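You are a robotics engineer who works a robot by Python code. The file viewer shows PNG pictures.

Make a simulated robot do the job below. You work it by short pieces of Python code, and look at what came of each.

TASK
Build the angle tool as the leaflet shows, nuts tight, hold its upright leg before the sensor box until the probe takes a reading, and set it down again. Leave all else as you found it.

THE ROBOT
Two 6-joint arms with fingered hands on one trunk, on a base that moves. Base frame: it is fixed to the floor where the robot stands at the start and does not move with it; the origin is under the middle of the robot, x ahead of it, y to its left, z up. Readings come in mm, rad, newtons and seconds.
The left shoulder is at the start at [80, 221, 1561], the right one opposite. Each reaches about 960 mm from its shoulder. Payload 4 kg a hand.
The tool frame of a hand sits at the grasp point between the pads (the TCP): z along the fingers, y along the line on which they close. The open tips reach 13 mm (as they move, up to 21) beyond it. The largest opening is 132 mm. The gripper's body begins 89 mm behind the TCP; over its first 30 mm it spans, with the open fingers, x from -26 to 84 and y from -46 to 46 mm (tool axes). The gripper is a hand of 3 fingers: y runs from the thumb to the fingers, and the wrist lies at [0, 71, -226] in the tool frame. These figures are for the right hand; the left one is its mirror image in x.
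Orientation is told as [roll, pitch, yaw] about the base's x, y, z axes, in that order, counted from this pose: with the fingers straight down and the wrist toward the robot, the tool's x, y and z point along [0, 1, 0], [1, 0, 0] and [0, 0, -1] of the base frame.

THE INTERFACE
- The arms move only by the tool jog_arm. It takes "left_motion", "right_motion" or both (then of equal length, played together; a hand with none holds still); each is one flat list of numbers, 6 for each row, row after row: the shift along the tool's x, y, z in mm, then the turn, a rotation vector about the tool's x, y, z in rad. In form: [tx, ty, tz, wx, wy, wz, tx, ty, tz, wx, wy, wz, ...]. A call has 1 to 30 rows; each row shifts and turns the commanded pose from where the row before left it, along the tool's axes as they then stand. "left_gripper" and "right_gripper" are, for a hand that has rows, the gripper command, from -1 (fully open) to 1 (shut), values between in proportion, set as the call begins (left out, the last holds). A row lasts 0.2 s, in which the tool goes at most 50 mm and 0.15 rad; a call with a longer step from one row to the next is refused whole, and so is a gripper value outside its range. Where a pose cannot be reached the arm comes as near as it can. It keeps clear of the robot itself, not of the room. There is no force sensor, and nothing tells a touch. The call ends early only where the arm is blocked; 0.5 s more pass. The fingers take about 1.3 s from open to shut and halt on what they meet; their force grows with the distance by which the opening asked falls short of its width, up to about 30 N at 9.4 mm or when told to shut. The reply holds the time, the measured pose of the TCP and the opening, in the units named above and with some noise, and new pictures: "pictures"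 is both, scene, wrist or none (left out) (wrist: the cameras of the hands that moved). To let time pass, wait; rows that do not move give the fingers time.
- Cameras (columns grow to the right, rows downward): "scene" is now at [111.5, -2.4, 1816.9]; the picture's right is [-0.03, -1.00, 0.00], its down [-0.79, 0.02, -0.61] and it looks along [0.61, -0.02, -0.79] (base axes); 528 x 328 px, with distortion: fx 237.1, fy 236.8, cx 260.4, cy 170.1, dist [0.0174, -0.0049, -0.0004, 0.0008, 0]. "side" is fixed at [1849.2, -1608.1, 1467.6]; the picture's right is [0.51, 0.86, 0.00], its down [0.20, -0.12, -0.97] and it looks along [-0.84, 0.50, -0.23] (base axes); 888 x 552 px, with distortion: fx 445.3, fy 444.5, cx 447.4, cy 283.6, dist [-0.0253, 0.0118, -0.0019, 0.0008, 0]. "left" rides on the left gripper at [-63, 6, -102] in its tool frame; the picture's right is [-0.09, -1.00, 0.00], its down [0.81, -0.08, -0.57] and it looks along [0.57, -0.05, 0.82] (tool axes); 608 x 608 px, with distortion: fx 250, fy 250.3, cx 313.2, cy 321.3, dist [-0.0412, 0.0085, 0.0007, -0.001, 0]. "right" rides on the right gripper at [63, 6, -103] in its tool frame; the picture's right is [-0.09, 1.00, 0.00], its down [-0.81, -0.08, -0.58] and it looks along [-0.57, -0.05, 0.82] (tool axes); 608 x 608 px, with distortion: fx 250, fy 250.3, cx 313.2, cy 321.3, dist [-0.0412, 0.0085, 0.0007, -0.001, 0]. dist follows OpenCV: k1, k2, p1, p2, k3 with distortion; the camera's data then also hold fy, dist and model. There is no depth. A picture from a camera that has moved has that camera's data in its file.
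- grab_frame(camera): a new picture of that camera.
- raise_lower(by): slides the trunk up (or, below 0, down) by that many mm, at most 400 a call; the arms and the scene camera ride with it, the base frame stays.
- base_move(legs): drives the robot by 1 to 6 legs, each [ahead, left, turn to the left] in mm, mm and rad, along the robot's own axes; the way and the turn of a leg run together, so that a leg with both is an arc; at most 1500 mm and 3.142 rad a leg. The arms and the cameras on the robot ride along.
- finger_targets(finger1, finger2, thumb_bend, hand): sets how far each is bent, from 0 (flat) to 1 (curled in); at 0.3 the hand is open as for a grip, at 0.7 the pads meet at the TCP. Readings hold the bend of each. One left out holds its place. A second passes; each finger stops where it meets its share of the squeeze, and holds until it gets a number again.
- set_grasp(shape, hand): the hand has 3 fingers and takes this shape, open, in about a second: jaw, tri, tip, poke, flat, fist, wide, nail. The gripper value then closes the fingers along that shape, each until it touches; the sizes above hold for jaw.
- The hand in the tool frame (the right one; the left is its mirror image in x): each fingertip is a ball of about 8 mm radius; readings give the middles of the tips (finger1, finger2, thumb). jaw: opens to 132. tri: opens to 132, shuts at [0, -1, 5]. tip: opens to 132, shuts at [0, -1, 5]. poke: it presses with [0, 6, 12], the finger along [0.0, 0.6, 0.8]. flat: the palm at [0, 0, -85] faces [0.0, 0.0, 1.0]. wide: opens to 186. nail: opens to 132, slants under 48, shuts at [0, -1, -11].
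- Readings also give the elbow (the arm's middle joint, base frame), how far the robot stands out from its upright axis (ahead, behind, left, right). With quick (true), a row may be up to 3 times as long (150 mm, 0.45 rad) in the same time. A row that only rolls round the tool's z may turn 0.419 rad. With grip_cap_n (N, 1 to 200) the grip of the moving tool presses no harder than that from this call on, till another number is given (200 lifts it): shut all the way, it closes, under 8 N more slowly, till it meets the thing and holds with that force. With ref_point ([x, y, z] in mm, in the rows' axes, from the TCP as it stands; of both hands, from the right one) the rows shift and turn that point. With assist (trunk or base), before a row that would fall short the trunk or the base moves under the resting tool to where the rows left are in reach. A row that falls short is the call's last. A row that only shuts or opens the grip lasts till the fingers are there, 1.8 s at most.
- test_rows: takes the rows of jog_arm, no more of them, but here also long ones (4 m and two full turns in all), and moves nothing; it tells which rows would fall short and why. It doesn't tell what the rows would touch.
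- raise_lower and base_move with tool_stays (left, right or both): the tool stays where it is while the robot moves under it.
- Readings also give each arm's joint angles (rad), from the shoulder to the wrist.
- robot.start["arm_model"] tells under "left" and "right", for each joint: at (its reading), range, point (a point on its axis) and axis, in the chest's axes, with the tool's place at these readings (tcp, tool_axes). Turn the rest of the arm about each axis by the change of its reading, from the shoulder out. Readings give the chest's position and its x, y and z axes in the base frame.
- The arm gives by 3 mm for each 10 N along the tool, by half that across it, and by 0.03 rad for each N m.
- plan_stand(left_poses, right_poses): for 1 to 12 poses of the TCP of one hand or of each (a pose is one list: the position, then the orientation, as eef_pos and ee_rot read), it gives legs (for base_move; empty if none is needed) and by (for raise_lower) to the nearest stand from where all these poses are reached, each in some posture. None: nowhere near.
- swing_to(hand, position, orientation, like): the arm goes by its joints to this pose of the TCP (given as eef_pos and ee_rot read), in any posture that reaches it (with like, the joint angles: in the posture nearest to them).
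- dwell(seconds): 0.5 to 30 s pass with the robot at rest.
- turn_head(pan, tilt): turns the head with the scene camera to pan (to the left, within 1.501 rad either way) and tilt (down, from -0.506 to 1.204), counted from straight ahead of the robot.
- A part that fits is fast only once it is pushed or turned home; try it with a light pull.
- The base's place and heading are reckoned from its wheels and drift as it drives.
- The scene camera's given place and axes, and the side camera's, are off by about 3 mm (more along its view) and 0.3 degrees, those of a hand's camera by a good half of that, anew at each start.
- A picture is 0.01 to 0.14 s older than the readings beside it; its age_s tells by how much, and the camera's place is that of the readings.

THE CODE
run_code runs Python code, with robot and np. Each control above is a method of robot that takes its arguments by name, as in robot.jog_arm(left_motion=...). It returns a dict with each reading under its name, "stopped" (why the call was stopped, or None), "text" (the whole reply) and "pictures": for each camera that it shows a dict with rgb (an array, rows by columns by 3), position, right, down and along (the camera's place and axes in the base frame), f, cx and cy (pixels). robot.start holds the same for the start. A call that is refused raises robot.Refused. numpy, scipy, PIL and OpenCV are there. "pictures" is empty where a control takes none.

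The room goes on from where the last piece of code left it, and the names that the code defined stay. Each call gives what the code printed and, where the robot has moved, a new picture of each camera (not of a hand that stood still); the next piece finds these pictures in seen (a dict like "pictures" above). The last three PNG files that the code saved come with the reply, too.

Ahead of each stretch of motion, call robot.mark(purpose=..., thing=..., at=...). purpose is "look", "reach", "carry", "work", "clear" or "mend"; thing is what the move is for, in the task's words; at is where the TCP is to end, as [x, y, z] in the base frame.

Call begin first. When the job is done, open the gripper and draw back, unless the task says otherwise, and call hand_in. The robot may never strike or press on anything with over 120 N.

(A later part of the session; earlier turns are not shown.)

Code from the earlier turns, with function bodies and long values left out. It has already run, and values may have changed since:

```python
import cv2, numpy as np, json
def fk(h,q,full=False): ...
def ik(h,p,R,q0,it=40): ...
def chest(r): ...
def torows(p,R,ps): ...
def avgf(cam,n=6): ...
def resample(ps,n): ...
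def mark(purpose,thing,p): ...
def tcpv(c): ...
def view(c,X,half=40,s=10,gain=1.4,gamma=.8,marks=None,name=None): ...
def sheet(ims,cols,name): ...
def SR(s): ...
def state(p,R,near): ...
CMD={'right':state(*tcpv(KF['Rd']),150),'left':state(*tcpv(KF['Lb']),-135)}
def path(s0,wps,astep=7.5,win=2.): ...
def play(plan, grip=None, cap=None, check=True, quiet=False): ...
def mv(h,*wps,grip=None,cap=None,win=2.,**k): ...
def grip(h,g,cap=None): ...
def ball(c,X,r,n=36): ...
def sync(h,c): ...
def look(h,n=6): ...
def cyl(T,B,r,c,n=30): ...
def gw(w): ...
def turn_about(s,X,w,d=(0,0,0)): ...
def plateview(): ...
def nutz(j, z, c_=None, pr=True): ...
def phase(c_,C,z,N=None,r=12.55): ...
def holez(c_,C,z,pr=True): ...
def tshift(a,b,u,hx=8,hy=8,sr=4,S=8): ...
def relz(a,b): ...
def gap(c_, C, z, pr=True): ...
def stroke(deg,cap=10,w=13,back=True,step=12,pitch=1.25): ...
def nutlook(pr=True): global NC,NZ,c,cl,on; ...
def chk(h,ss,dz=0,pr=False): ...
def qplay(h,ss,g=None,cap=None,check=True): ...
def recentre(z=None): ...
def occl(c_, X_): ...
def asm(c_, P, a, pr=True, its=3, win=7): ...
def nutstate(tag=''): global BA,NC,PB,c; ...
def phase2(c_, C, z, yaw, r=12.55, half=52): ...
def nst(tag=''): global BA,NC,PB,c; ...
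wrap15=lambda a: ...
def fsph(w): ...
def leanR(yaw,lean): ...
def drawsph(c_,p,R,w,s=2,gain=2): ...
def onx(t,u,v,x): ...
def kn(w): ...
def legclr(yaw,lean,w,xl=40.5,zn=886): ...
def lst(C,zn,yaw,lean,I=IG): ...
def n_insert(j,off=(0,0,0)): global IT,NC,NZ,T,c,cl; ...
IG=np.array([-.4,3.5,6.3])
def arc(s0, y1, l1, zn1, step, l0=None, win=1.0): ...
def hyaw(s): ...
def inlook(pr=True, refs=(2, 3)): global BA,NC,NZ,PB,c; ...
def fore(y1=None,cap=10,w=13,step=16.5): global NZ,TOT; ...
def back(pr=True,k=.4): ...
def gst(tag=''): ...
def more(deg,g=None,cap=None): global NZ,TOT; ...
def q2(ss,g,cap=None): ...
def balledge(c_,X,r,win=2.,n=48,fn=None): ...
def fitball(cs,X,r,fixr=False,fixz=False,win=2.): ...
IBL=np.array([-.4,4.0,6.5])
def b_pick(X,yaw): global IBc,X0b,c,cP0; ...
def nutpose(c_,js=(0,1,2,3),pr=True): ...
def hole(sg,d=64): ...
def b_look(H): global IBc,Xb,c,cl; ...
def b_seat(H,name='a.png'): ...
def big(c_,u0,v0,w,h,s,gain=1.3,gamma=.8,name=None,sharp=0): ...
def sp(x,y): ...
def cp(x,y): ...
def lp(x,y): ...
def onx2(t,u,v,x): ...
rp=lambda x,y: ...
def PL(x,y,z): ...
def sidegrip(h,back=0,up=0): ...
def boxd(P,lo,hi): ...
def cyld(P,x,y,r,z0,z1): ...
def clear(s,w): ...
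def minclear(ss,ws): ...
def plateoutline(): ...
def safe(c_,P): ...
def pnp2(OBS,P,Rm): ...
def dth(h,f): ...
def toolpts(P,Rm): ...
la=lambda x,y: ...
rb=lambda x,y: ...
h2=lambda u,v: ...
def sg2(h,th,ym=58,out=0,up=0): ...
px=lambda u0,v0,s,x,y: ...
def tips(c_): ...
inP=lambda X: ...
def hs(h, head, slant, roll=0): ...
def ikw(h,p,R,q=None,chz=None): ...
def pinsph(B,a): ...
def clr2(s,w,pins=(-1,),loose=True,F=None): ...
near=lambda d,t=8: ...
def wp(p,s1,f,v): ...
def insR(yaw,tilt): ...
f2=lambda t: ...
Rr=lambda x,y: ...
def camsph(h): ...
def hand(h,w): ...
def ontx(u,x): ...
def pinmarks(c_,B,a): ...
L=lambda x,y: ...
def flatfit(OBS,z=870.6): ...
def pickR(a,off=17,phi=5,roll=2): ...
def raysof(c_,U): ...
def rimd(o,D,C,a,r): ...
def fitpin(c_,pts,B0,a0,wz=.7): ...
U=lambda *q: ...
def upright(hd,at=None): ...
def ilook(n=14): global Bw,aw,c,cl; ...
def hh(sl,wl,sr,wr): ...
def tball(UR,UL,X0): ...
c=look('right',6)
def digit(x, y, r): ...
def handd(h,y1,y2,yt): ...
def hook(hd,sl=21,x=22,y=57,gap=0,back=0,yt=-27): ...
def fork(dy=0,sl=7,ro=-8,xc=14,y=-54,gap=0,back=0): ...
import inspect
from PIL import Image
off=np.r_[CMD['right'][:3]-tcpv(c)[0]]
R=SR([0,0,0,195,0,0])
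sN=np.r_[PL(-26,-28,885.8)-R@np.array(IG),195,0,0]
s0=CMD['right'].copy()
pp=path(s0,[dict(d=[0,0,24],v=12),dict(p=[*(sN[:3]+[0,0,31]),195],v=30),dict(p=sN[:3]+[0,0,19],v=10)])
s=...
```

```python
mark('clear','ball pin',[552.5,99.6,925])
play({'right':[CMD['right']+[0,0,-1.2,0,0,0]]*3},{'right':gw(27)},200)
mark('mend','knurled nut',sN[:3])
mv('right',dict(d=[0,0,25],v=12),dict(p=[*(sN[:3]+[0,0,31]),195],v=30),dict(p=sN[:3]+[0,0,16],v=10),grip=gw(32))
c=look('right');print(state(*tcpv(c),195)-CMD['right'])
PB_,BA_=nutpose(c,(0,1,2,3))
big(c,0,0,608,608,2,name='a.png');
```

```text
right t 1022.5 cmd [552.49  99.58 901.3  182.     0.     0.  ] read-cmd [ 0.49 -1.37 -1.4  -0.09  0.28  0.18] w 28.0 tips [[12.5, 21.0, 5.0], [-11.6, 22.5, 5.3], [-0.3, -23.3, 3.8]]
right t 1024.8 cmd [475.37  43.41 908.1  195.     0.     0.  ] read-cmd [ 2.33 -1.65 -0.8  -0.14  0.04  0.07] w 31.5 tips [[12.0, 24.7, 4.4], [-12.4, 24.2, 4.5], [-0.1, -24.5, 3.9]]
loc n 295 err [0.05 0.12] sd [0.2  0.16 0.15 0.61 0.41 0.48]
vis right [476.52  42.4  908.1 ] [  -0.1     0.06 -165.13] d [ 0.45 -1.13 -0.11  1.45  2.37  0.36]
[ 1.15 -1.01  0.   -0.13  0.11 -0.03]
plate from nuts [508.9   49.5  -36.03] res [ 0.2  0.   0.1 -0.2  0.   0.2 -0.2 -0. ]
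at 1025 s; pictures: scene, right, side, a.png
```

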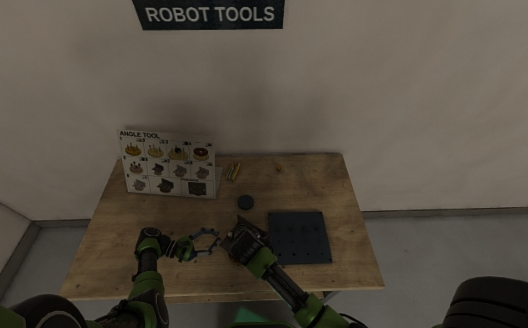

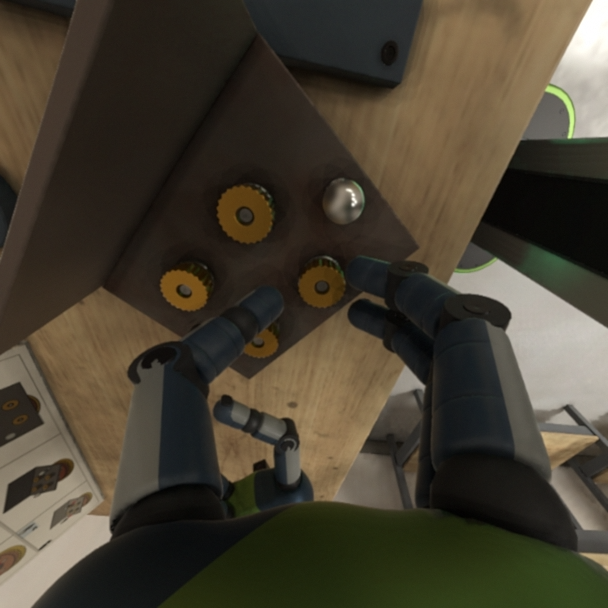

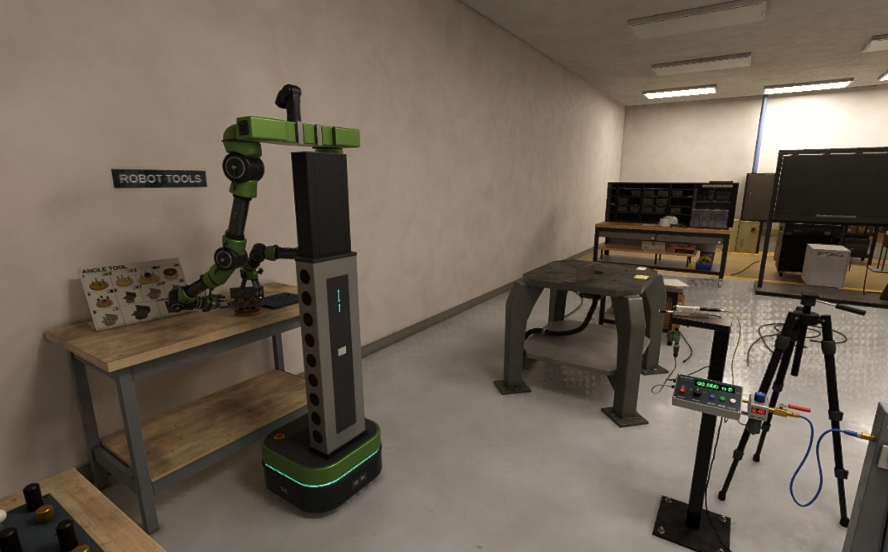

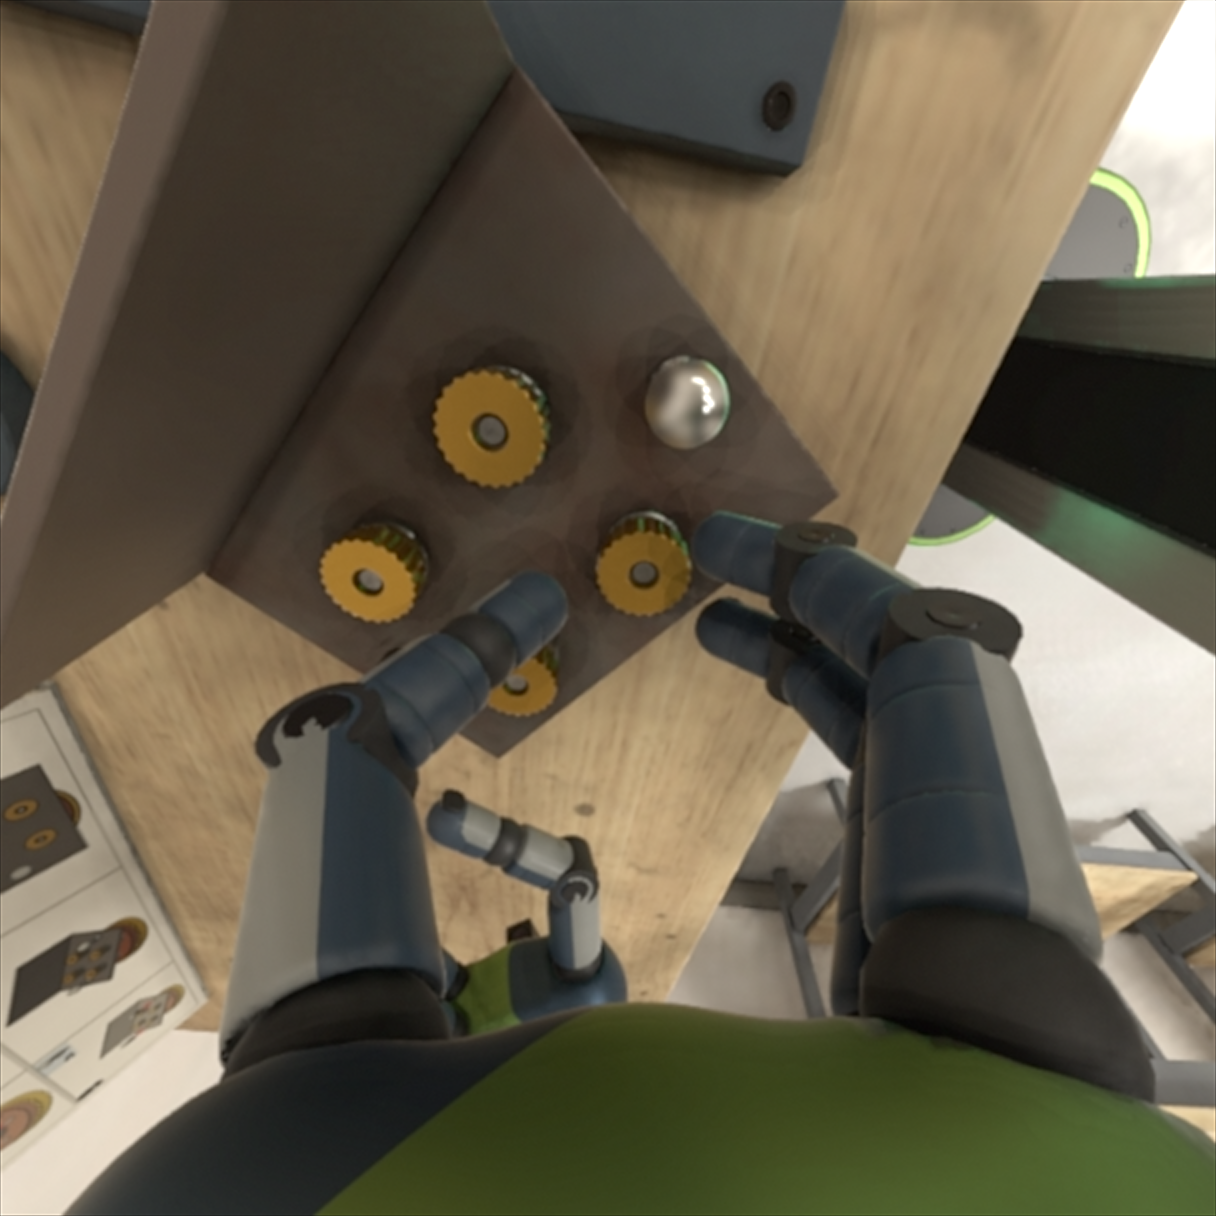

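```python
PB,BA=PB_,BA_
sync('right',c)
R=SR([0,0,0,195,0,0]);NCx=PL(-26,-28,885.8);sN=np.r_[NCx-R@np.array(IG),195,0,0]
print('phase',phase(c,NCx,889.5,24),phase2(c,NCx,889.5,195))
mv('right',dict(p=sN,v=8))
grip('right',gw(13),10)
c=look('right');print(state(*tcpv(c),195)-CMD['right'])
print('phase',phase(c,NCx,889.5,24),phase2(c,NCx,889.5,195))
cNa=c
view(c,NCx,half=50,s=10,name='a.png');
```

```text
phase (24, np.float32(3.4), np.float32(7.4)) (np.float64(2.9), np.float64(0.99), np.float64(0.42))
right t 1026.2 cmd [474.89  42.67 892.1  195.     0.     0.  ] read-cmd [-1.12  0.87 -0.3  -0.14  0.04  0.07] w 31.5 tips [[12.0, 24.7, 4.4], [-12.4, 24.2, 4.5], [-0.1, -24.5, 3.9]]
right t 1027.7 cmd [474.89  42.67 892.1  195.     0.     0.  ] read-cmd [-0.64  0.27  0.   -0.14  0.04  0.07] w 20.1 tips [[11.3, 17.0, 5.0], [-12.0, 15.1, 4.5], [-0.2, -17.5, 2.6]]
loc n 320 err [0.05 0.1 ] sd [0.18 0.14 0.13 0.53 0.36 0.46]
vis right [473.66  43.59 892.37] [  -0.12    0.02 -165.14] d [ 0.72 -0.37  0.23  1.56 -0.49 -0.72]
[-1.23  0.92  0.27 -0.14  0.12  0.01]
phase (24, np.float32(3.1), np.float32(5.5)) (np.float64(2.5), np.float64(1.38), np.float64(1.0))
at 1028 s; pictures: scene, right, side, a.png
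```

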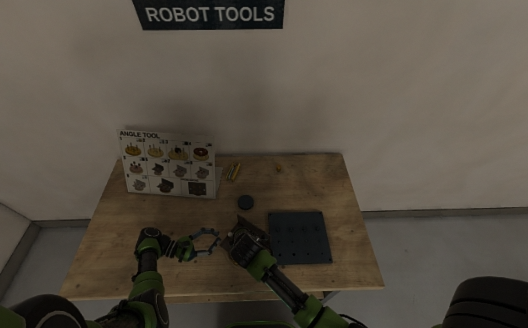

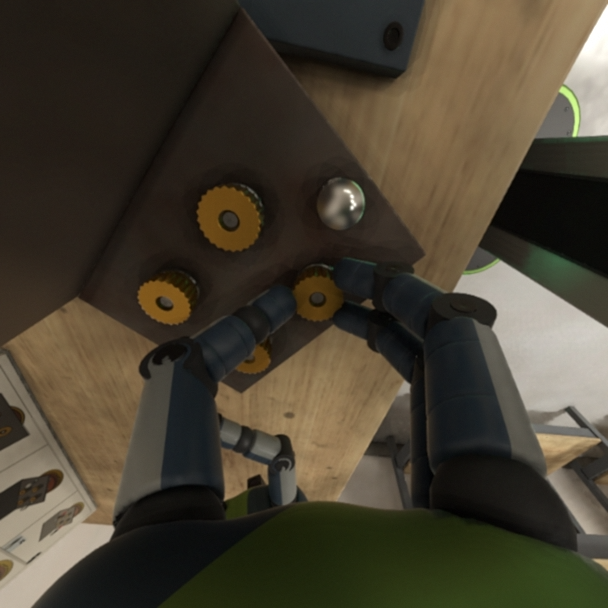

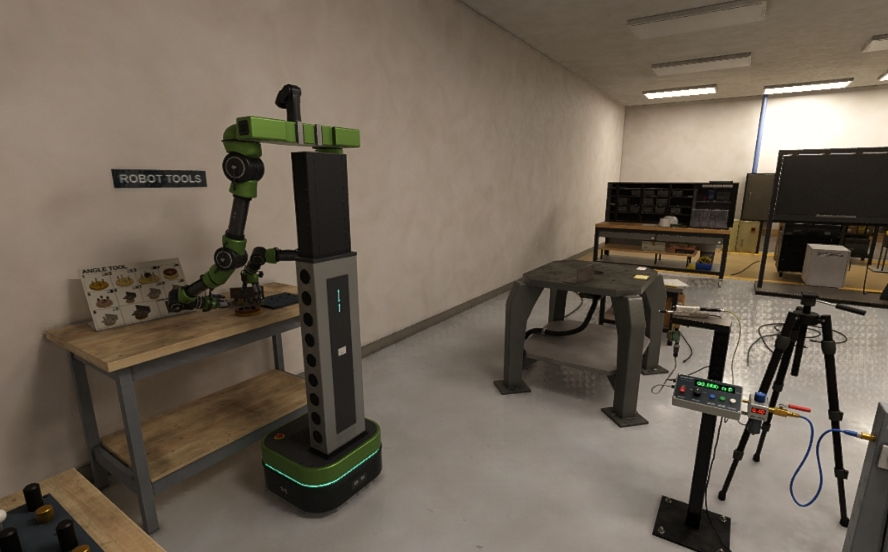

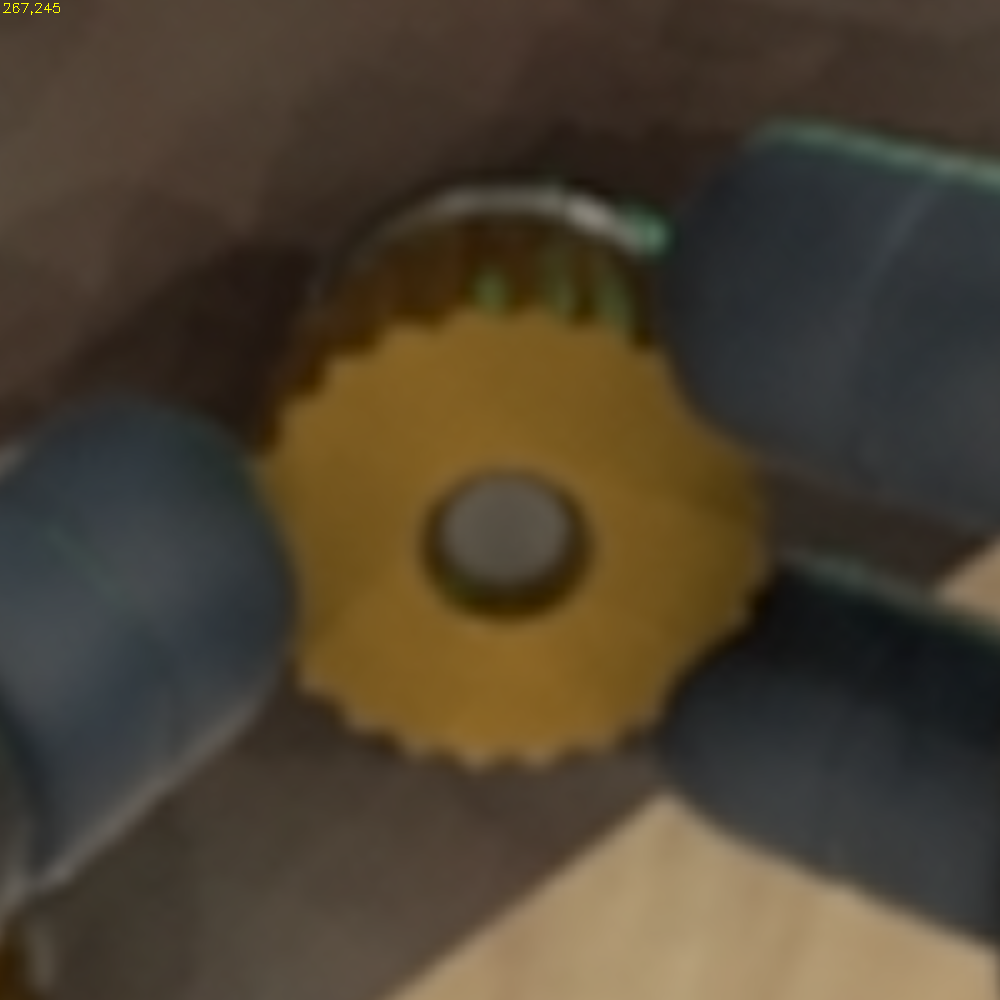

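```python
mark('work','knurled nut',sN[:3])
s0=CMD['right'].copy();ax=NCx+[1.2,-.9,0]
play({'right':[turn_about(s0,ax,[0,0,-np.radians(a)]) for a in (2,6,11,16,20,22)]})
c=look('right');print(state(*tcpv(c),175)-CMD['right'])
PB_,BA_=nutpose(c,(0,1,3))
print('phase',phase(c,NCx,889.5,24),phase2(c,NCx,889.5,175))
view(c,NCx,half=50,s=10,name='a.png');
```

```text
right t 1030.1 cmd [475.25  41.71 892.1  173.    -0.     0.  ] read-cmd [-0.49  0.72 -0.9   0.38  0.01  0.06] w 19.8 tips [[12.1, 15.8, 5.6], [-12.0, 15.1, 4.5], [-0.2, -17.5, 2.6]]
loc n 164 err [0.04 0.09] sd [0.23 0.21 0.29 1.04 0.68 0.59]
vis right [474.03  42.97 892.03] [ -0.03  -0.04 173.33] d [0.95 1.3  0.4  2.46 0.8  0.49]
[-1.22  1.26 -0.07  0.33  0.04  0.04]
plate from nuts [508.56  50.03 -35.59] res [ 0.2 -0.1  0.2  0.1 -0.4 -0. ]
phase (24, np.float32(3.7), np.float32(4.1)) (np.float64(2.8), np.float64(1.32), np.float64(1.06))
at 1030 s; pictures: scene, right, side, a.png
```

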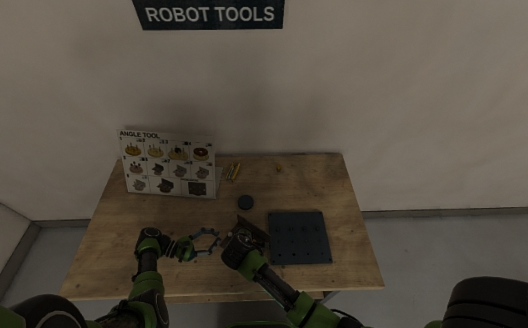

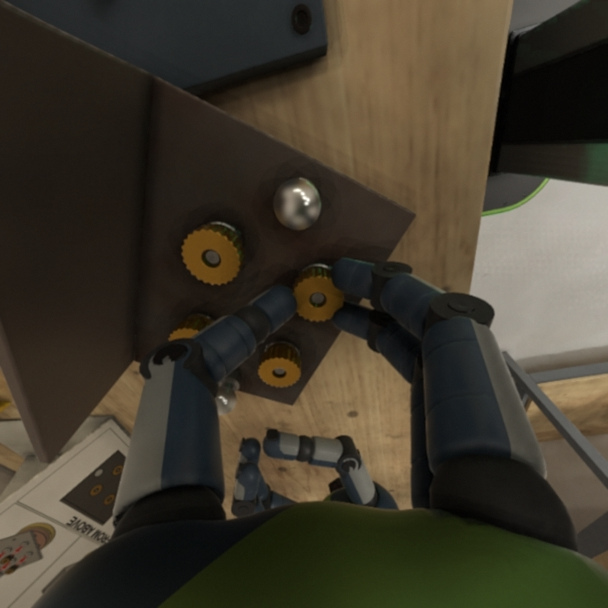

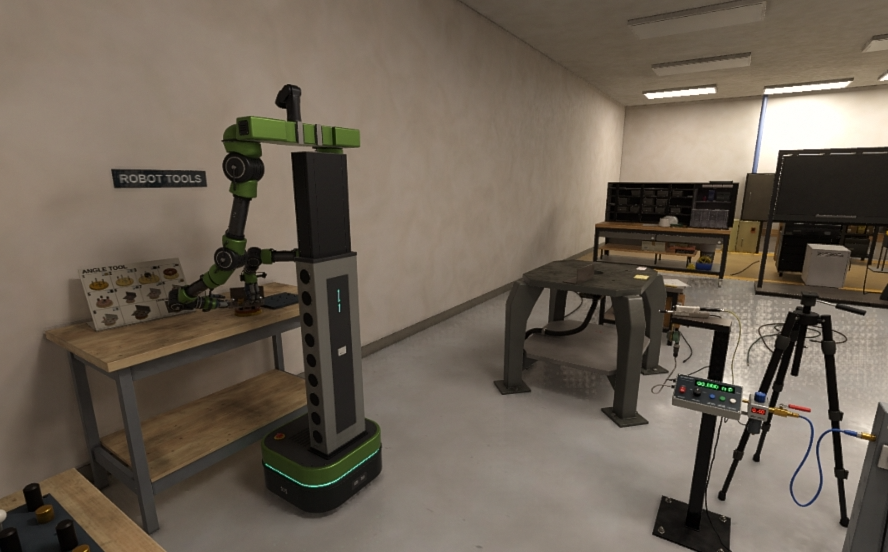

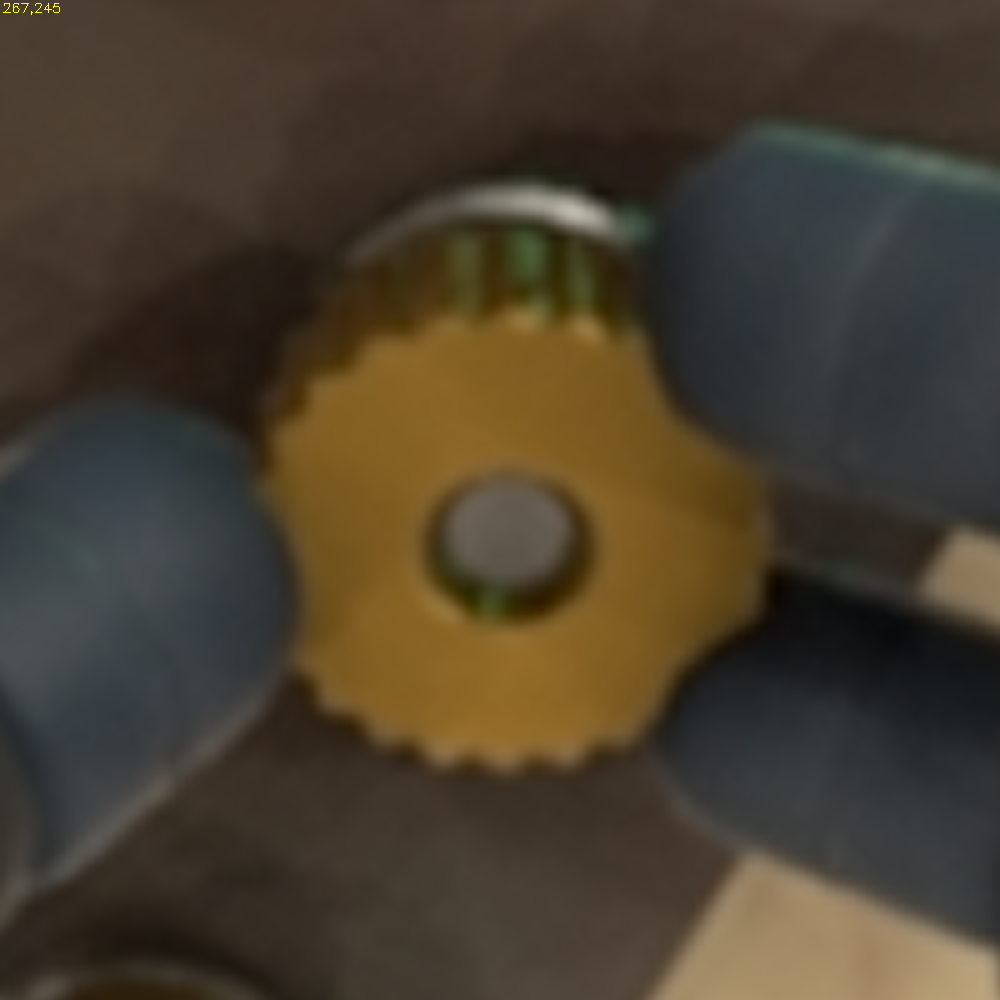

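```python
PB,BA=PB_,BA_
Bq=fitball([cNa,c],PL(0,-63.7,893.3),9.05);print(Bq,inP(Bq[:3]))
Bq1=fitball([c],PL(0,-63.7,893.3),9.05,fixr=True);print(Bq1,inP(Bq1[:3]))
Bq2=fitball([c],PL(0,-63.7,893.3),9.05,fixz=True);print(Bq2,inP(Bq2[:3]))
sync('right',c)
R=SR([0,0,0,165,0,0]);sP=np.r_[np.r_[Bq2[:2],893.3]-R@np.array(IBL),165,0,0];print(sP)
pp=path(CMD['right'],[dict(d=[0,0,27],v=14),dict(p=[*(sP[:3]+[0,0,21]),165],v=25),dict(p=sP[:3],v=8)])
for s in pp: print(s.round(1),near(clr2(s,26,pins=(1,-1),loose=False),8))
view(c,Bq2[:3],half=40,s=10,marks=[ball(c,Bq2[:3],9.05)],name='a.png');
```

```text
[470.52  -1.96 893.67   9.08   0.1 ] [ -0.68 -64.41 893.67]
[470.54  -1.63 893.05   9.05   0.06] [ -0.85 -64.14 893.05]
[470.51  -1.67 893.3    9.03   0.06] [ -0.85 -64.18 893.3 ]
[474.27  -3.09 899.8  165.     0.     0.  ]
[474.   43.  895.4 173.3   0.    0. ] {'nut': 1.8}
[474.   43.  904.8 173.3   0.    0. ] {'nut': 4.3}
[474.1  38.2 915.1 172.5   0.    0. ] {}
[474.1  22.5 919.7 169.6   0.    0. ] {}
[474.2   4.4 919.  166.4   0.    0. ] {}
[474.3  -2.9 914.4 165.    0.    0. ] {}
[474.3  -3.1 907.1 165.    0.    0. ] {'leg': 7.9, 'pin': 6.4}
[474.3  -3.1 901.7 165.    0.    0. ] {'leg': 6.2, 'pin': 5.6, 'nut': 7.1}
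[474.3  -3.1 899.8 165.    0.    0. ] {'leg': 6.0, 'pin': 5.6, 'nut': 6.6}
at 1030 s; pictures: a.png
```

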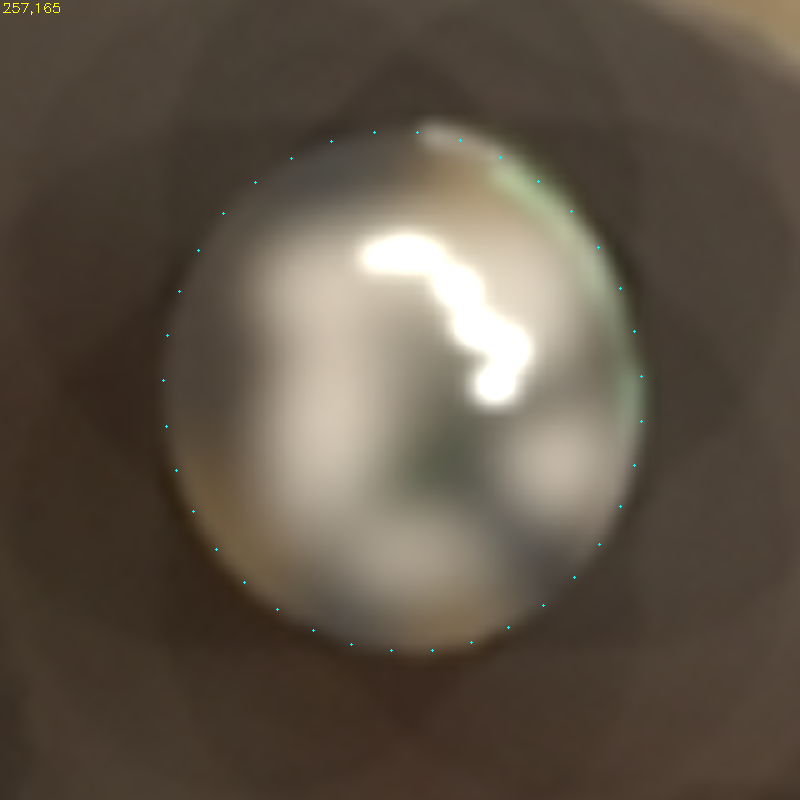

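```python
mark('clear','knurled nut',CMD['right'][:3]+[0,0,27])
play({'right':[CMD['right'].copy()]*2},{'right':gw(28)},200)
mark('mend','ball pin',sP[:3])
mv('right',dict(d=[0,0,27],v=14),dict(p=[*(sP[:3]+[0,0,21]),165],v=25),dict(p=sP[:3],v=8),grip=gw(25))
c=look('right');print(state(*tcpv(c),165)-CMD['right'])
Bq2=fitball([c],PL(0,-63.7,893.3),9.05,fixz=True);p_,R_=tcpv(c);print(Bq2,R_.T@(Bq2[:3]-p_))
view(c,Bq2[:3],half=50,s=8,marks=[ball(c,Bq2[:3],9.05)],name='a.png');
```

```text
right t 1031.3 cmd [474.03  42.97 892.03 173.33   0.04   0.04] read-cmd [-0.91  1.27 -1.63 -0.19 -0.02  0.08] w 28.6 tips [[11.1, 20.9, 5.0], [-12.2, 21.2, 4.6], [0.1, -21.9, 4.0]]
right t 1033.7 cmd [474.27  -3.09 899.8  165.     0.04   0.04] read-cmd [ 0.17  0.43 -1.1  -0.5   0.22  0.25] w 25.3 tips [[11.1, 20.9, 5.0], [-11.3, 20.3, 5.2], [0.1, -21.9, 4.0]]
loc n 134 err [0.05 0.14] sd [0.09 0.15 0.11 0.47 0.23 0.29]
vis right [473.36  -3.45 899.27] [ -0.12  -0.25 164.61] d [ 0.44 -0.69 -0.34  1.14  0.12  0.23]
[-0.91 -0.36 -0.53 -0.39  0.15  0.17]
[470.76  -1.51 893.3    9.17   0.1 ] [-1.17  3.    5.99]
at 1034 s; pictures: scene, right, side, a.png
```

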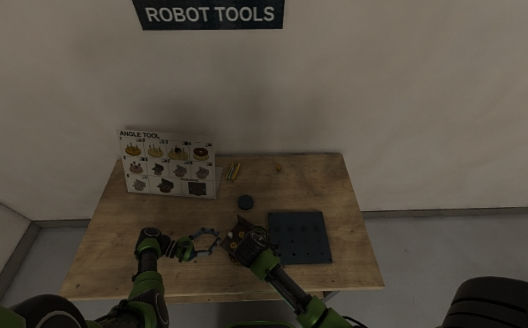

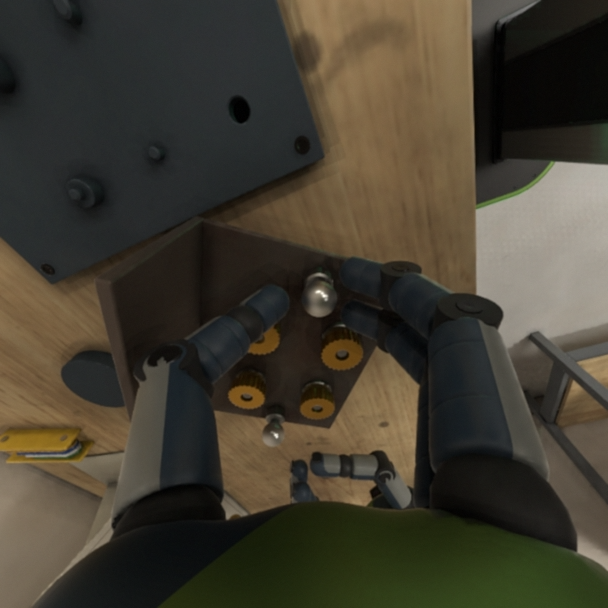

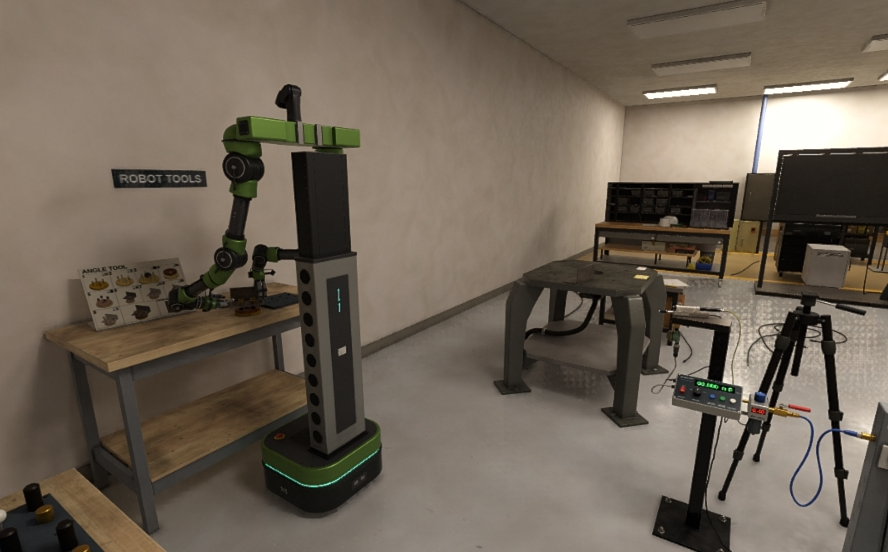

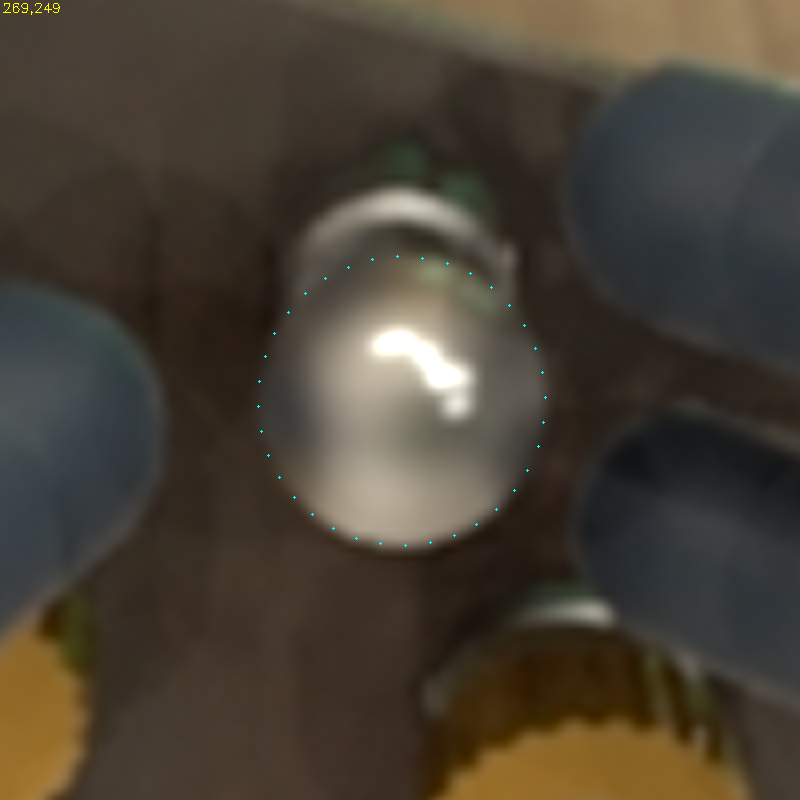

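```python
mark('work','ball pin',sP[:3]+[0,0,2.5])
grip('right',gw(6),5)
c0=look('right');B0=fitball([c0],Bq2[:3],9.05,fixz=True);print(B0)
mv('right',dict(d=[0,0,2.7],v=1.5))
c=look('right');B1=fitball([c],Bq2[:3],9.05,fixz=True);print(B1)
mk=lambda c_:[ball(c_,Bq2[:3],9.05),(cyl(Bq2[:3]-[0,0,12.3],Bq2[:3]-[0,0,22.4],8,c_),(255,0,0))]
sheet([view(c_,Bq2[:3],half=40,s=10,marks=mk(c_)) for c_ in (c0,c)],2,'a.png')
```

```text
right t 1035.1 cmd [474.27  -3.09 899.8  165.     0.04   0.04] read-cmd [-0.1   0.35 -1.4  -0.39  0.17  0.26] w 9.4 tips [[11.9, 12.2, 5.6], [-12.0, 13.0, 6.2], [-0.1, -13.5, 3.1]]
loc n 118 err [0.05 0.14] sd [0.09 0.16 0.11 0.47 0.24 0.29]
vis right [473.11  -3.49 899.03] [ -0.11  -0.27 164.64] d [ 0.4  -0.68 -0.36  1.14  0.08  0.26]
[470.8   -1.53 893.3    9.27   0.1 ]
right t 1036.3 cmd [474.27  -3.09 902.5  165.     0.04   0.04] read-cmd [-1.69  0.99 -2.2  -0.39  0.22  0.25] w 8.4 tips [[12.8, 11.2, 5.1], [-11.9, 12.7, 5.0], [-0.1, -13.5, 3.1]]
loc n 126 err [0.06 0.12] sd [0.09 0.16 0.11 0.48 0.24 0.29]
vis right [473.23  -3.21 901.31] [ -0.13  -0.23 164.65] d [-0.02 -0.06  0.69  0.    0.56  3.1 ]
[470.81  -1.51 893.3    9.16   0.16]
at 1036 s; pictures: scene, right, side, a.png
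```

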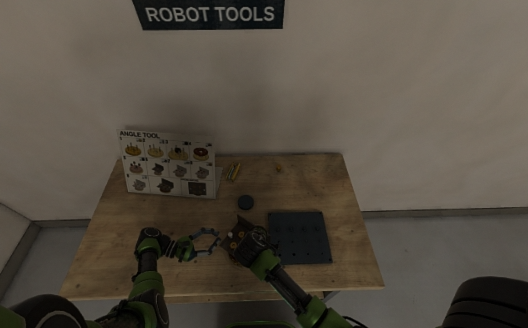

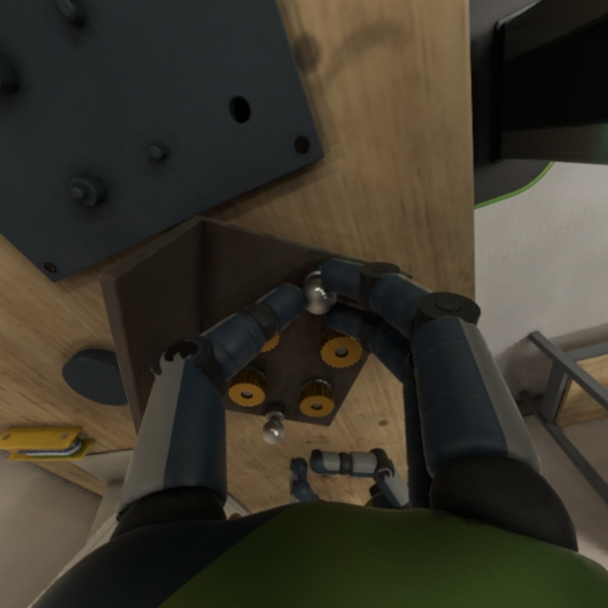

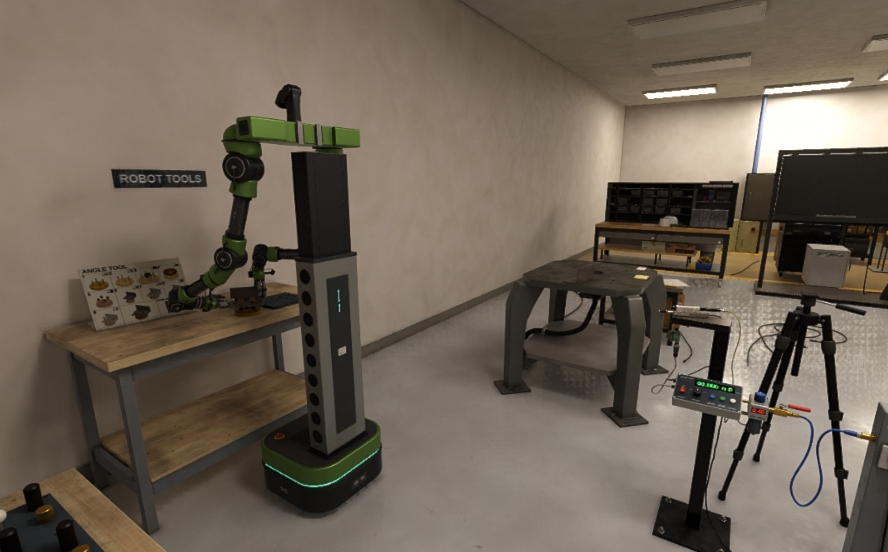

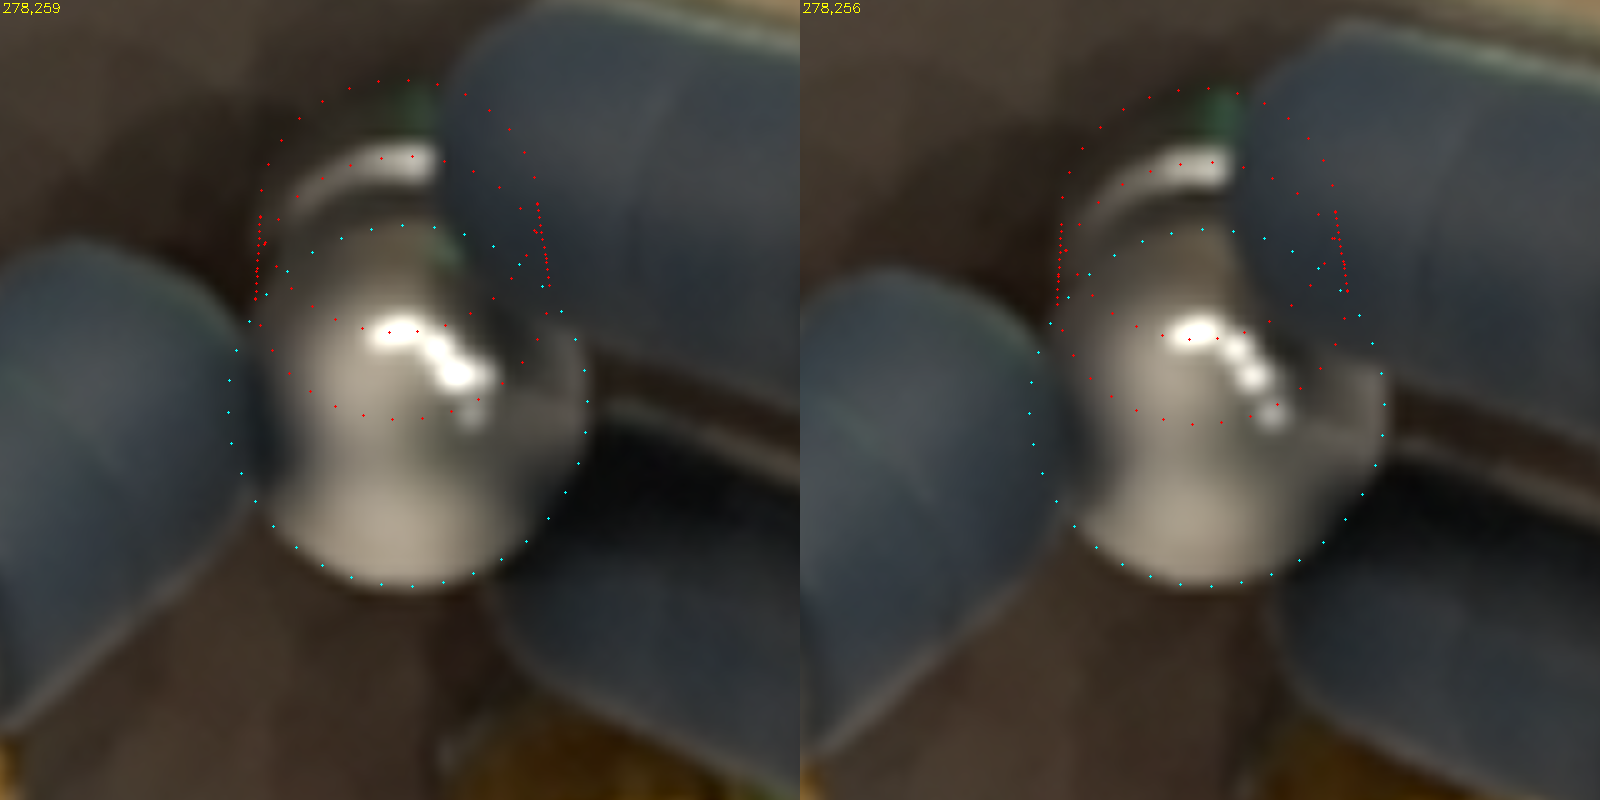

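```python
np.set_printoptions(precision=2,suppress=True,linewidth=170)
PB_,BA_=nutpose(c,(0,2));print(PB,BA)
cl=look('left');print(state(*tcpv(cl),CMD['left'][3])-CMD['left']);print(SR(CMD['left']))
def clrS(s,F):
    o=clr2(s,0,pins=(1,-1),loose=False,F=F);return o
FL=handd('left',42,42,-27)
for hd in (-100,-110,-120):
  for x,y in ((19,63),(21,62),(22,60)):
    s=hook(hd,21,x,y,gap=2.5);print(hd,x,y,near(clrS(s,FL),9),ikw('left',s[:3],SR(s)))
FR=handd('right',76,36,-54)
for sl in (4,6,8):
  for ro in (-6,-7):
   for xc,y in ((13,-57),(13,-59)):
    s,tp=fork(0,sl,ro,xc,y,gap=2.5);print(sl,ro,xc,y,np.round(tp,1),near(clrS(s,FR),9),ikw('right',s[:3],SR(s)))
```

```text
plate from nuts [508.85  49.2  -35.86] res [ 0.1 -0.1 -0.1  0.1]
[508.56  50.03 871.3 ] -35.59385464169165
loc n 174 err [0.05 0.14] sd [0.15 0.19 0.12 1.15 0.78 0.39]
vis left [531.15 152.42 904.24] [-80.2  -17.26  21.74] d [-2.98 -0.86 -1.88  2.1  -0.59  0.96]
[-0.61 -1.8  -0.2  -0.25  0.03 -0.18]
[[ 0.2   0.89  0.41]
 [ 0.26  0.35 -0.9 ]
 [-0.94  0.29 -0.16]]
-100 19 63 {'plate': 3.1, 'pin': 7.9, 'base': 1.8} (array([ 0.12,  0.24,  0.  ,  1.02,  0.49, -1.44, -1.97]), np.float64(0.0))
-100 21 62 {'plate': 3.1, 'base': 1.6} (array([ 0.11,  0.25,  0.  ,  1.02,  0.49, -1.44, -1.96]), np.float64(0.0))
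-100 22 60 {'plate': 3.1, 'base': 0.7} (array([ 0.11,  0.24,  0.  ,  1.02,  0.49, -1.44, -1.96]), np.float64(0.0))
-110 19 63 {'plate': 3.1, 'pin': 8.6, 'base': 1.7} (array([ 0.09,  0.35,  0.  ,  0.87,  0.46, -1.46, -2.12]), np.float64(0.0))
-110 21 62 {'plate': 3.1, 'base': 1.5} (array([ 0.09,  0.35,  0.  ,  0.86,  0.46, -1.46, -2.11]), np.float64(0.0))
-110 22 60 {'plate': 3.1, 'base': 0.7} (array([ 0.08,  0.35,  0.  ,  0.86,  0.46, -1.46, -2.11]), np.float64(0.0))
-120 19 63 {'plate': 3.1, 'pin': 8.8, 'base': 1.7} (array([ 0.06,  0.47,  0.  ,  0.67,  0.42, -1.45, -2.27]), np.float64(0.0))
-120 21 62 {'plate': 3.1, 'base': 1.5} (array([ 0.05,  0.48,  0.  ,  0.66,  0.42, -1.44, -2.27]), np.float64(0.0))
-120 22 60 {'plate': 3.1, 'base': 0.7} (array([ 0.05,  0.48,  0.  ,  0.66,  0.42, -1.44, -2.26]), np.float64(0.0))
4 -6 13 -57 [869.4 870.8] {'plate': 2.1, 'leg': 3.9, 'base': 4.8, 'board': 7.8} (array([-1.87, -0.71,  0.  ,  1.11, -1.81, -1.34, -2.  ]), np.float64(352.1))
4 -6 13 -59 [869.2 870.5] {'plate': 2.1, 'leg': 3.8, 'base': 6.3, 'board': 8.0} (array([-1.87, -0.71,  0.  ,  1.11, -1.82, -1.34, -2.  ]), np.float64(349.1))
4 -7 13 -57 [870.2 869.8] {'plate': 2.6, 'leg': 3.0, 'base': 4.3, 'board': 8.8} (array([-1.87, -0.71,  0.  ,  1.12, -1.8 , -1.33, -2.02]), np.float64(352.3))
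4 -7 13 -59 [870.1 869.4] {'plate': 2.4, 'leg': 2.8, 'base': 5.9} (array([-1.87, -0.71,  0.  ,  1.12, -1.81, -1.33, -2.02]), np.float64(349.3))
6 -6 13 -57 [870.2 871.6] {'plate': 2.1, 'leg': 3.9, 'base': 4.5, 'board': 7.8} (array([-1.87, -0.73,  0.  ,  1.16, -1.79, -1.31, -2.  ]), np.float64(353.3))
6 -6 13 -59 [870.  871.3] {'plate': 2.1, 'leg': 3.8, 'base': 6.1, 'board': 8.0} (array([-1.87, -0.73,  0.  ,  1.16, -1.8 , -1.31, -2.  ]), np.float64(350.4))
6 -7 13 -57 [871.  870.6] {'plate': 2.6, 'leg': 2.9, 'base': 4.2, 'board': 8.8} (array([-1.87, -0.73,  0.  ,  1.17, -1.78, -1.3 , -2.02]), np.float64(353.6))
6 -7 13 -59 [870.8 870.2] {'plate': 2.4, 'leg': 2.8, 'base': 5.8} (array([-0.18,  0.17,  0.  ,  0.03, -2.86, -1.92, -1.75]), np.float64(491.8))
8 -6 13 -57 [870.9 872.4] {'plate': 2.0, 'leg': 3.8, 'base': 4.3, 'board': 7.8} (array([-1.87, -0.75,  0.  ,  1.2 , -1.77, -1.28, -2.01]), np.float64(354.9))
8 -6 13 -59 [870.7 872. ] {'plate': 2.1, 'leg': 3.8, 'base': 6.0, 'board': 7.9} (array([-0.19,  0.19,  0.  ,  0.03, -2.86, -1.94, -1.72]), np.float64(493.3))
8 -7 13 -57 [871.8 871.4] {'plate': 2.6, 'leg': 2.8, 'base': 4.1, 'board': 8.7} (array([-1.87, -0.75,  0.  ,  1.21, -1.76, -1.27, -2.03]), np.float64(355.2))
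8 -7 13 -59 [871.6 871. ] {'plate': 2.4, 'leg': 2.8, 'base': 5.7, 'board': 8.9} (array([-1.87, -0.76,  0.  ,  1.21, -1.77, -1.27, -2.02]), np.float64(352.2))
at 1036 s; pictures: none, as the robot has not moved
```

```python
PB=np.array([508.75,49.5,870.7]);BA=-35.9
am=robot.start['arm_model']['right'];print(type(am));
try: print([(j['range']) for j in am['joints']])
except Exception as e: print(am)
sF,_=fork(0,5,-6.7,13,-57,gap=2.5)
sols=[]
rng=np.random.default_rng(0)
for i in range(40):
    q0=np.array([rng.uniform(-1.5,.5),rng.uniform(-.5,.8),0,rng.uniform(.5,1.8),rng.uniform(-2,2),rng.uniform(-1.8,1.8),rng.uniform(-2.5,2.5)])
    q,e_=ikw('right',sF[:3],SR(sF),q=q0)
    if e_<1 and not any(np.abs(q-o).max()<.1 for o in sols): sols.append(q)
for q in sols: print(q)
print(sF,SR(sF))
```

```text
<class 'dict'>
{'at': [0.04154, 0.81612, 0.0, 0.5147, -0.02967, -2.0258, -0.04485], 'range': [[-1.8675, 1.8675], [-1.15192, 2.16421], [0.0, 0.0], [0.03491, 2.56563], [-2.86234, 2.86234], [-2.00713, 2.00713], [-3.00197, 3.00197]], 'point': [[73.7, -220.7, 104.1], [74.1, -220.7, 0.4], [156.3, -224.1, -76.3], [373.9, -233.2, -227.7], [471.3, -237.2, -290.2], [697.2, -246.6, -344.7], [652.5, -246.6, -398.6]], 'axis': [[0.0038, -0.0001, -1.0], [-0.0415, -0.9991, -0.0001], [0.0, 0.0, 0.0], [-0.0415, -0.9991, -0.0001], [0.9714, -0.0404, -0.2342], [-0.0346, -0.999, 0.0287], [-0.6381, -0.0001, -0.77]], 'slides': [False, False, False, False, False, False, False], 'tcp': [627.9, -246.6, -570.7], 'tool_axes': [[0.0, 1.0, -0.0001], [1.0, 0.0, 0.0061], [0.0061, -0.0001, -1.0]]}
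[ 0.03 -0.03  0.    0.86 -1.75  1.56  2.37]
[ 0.03 -0.03  0.    0.86  1.39 -1.56 -0.78]
[480.59  -8.86 858.68   3.09  83.84 -35.74] [[-0.04  0.81  0.58]
 [ 0.14 -0.57  0.81]
 [ 0.99  0.12 -0.09]]
at 1036 s; pictures: none, as the robot has not moved
```

```python
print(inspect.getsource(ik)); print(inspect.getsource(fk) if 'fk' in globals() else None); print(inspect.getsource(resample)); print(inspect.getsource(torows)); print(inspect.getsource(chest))
print(leanR(-36,85)); print(leanR(-36,-85))
```

```text
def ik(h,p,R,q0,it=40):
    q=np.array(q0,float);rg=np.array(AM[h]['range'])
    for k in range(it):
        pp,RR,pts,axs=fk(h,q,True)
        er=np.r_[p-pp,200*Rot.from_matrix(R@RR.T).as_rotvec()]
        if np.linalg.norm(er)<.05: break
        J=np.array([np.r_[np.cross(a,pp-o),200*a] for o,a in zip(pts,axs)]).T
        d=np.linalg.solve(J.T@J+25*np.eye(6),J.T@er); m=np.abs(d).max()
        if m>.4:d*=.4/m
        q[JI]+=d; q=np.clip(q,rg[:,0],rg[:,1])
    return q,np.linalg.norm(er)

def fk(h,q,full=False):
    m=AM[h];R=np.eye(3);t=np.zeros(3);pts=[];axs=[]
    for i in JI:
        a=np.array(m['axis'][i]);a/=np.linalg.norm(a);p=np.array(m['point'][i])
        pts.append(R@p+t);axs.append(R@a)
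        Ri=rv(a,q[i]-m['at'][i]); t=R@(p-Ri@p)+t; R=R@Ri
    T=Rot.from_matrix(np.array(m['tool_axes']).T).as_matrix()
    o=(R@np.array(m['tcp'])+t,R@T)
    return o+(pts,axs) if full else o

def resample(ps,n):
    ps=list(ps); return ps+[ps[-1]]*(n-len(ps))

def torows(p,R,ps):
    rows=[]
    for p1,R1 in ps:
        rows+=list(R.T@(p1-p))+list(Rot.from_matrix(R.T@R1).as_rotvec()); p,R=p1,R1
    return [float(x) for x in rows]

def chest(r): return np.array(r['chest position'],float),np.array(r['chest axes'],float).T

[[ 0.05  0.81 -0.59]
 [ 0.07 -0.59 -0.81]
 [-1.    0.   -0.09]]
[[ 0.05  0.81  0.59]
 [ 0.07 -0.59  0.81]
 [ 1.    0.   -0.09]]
at 1036 s; pictures: none, as the robot has not moved
```

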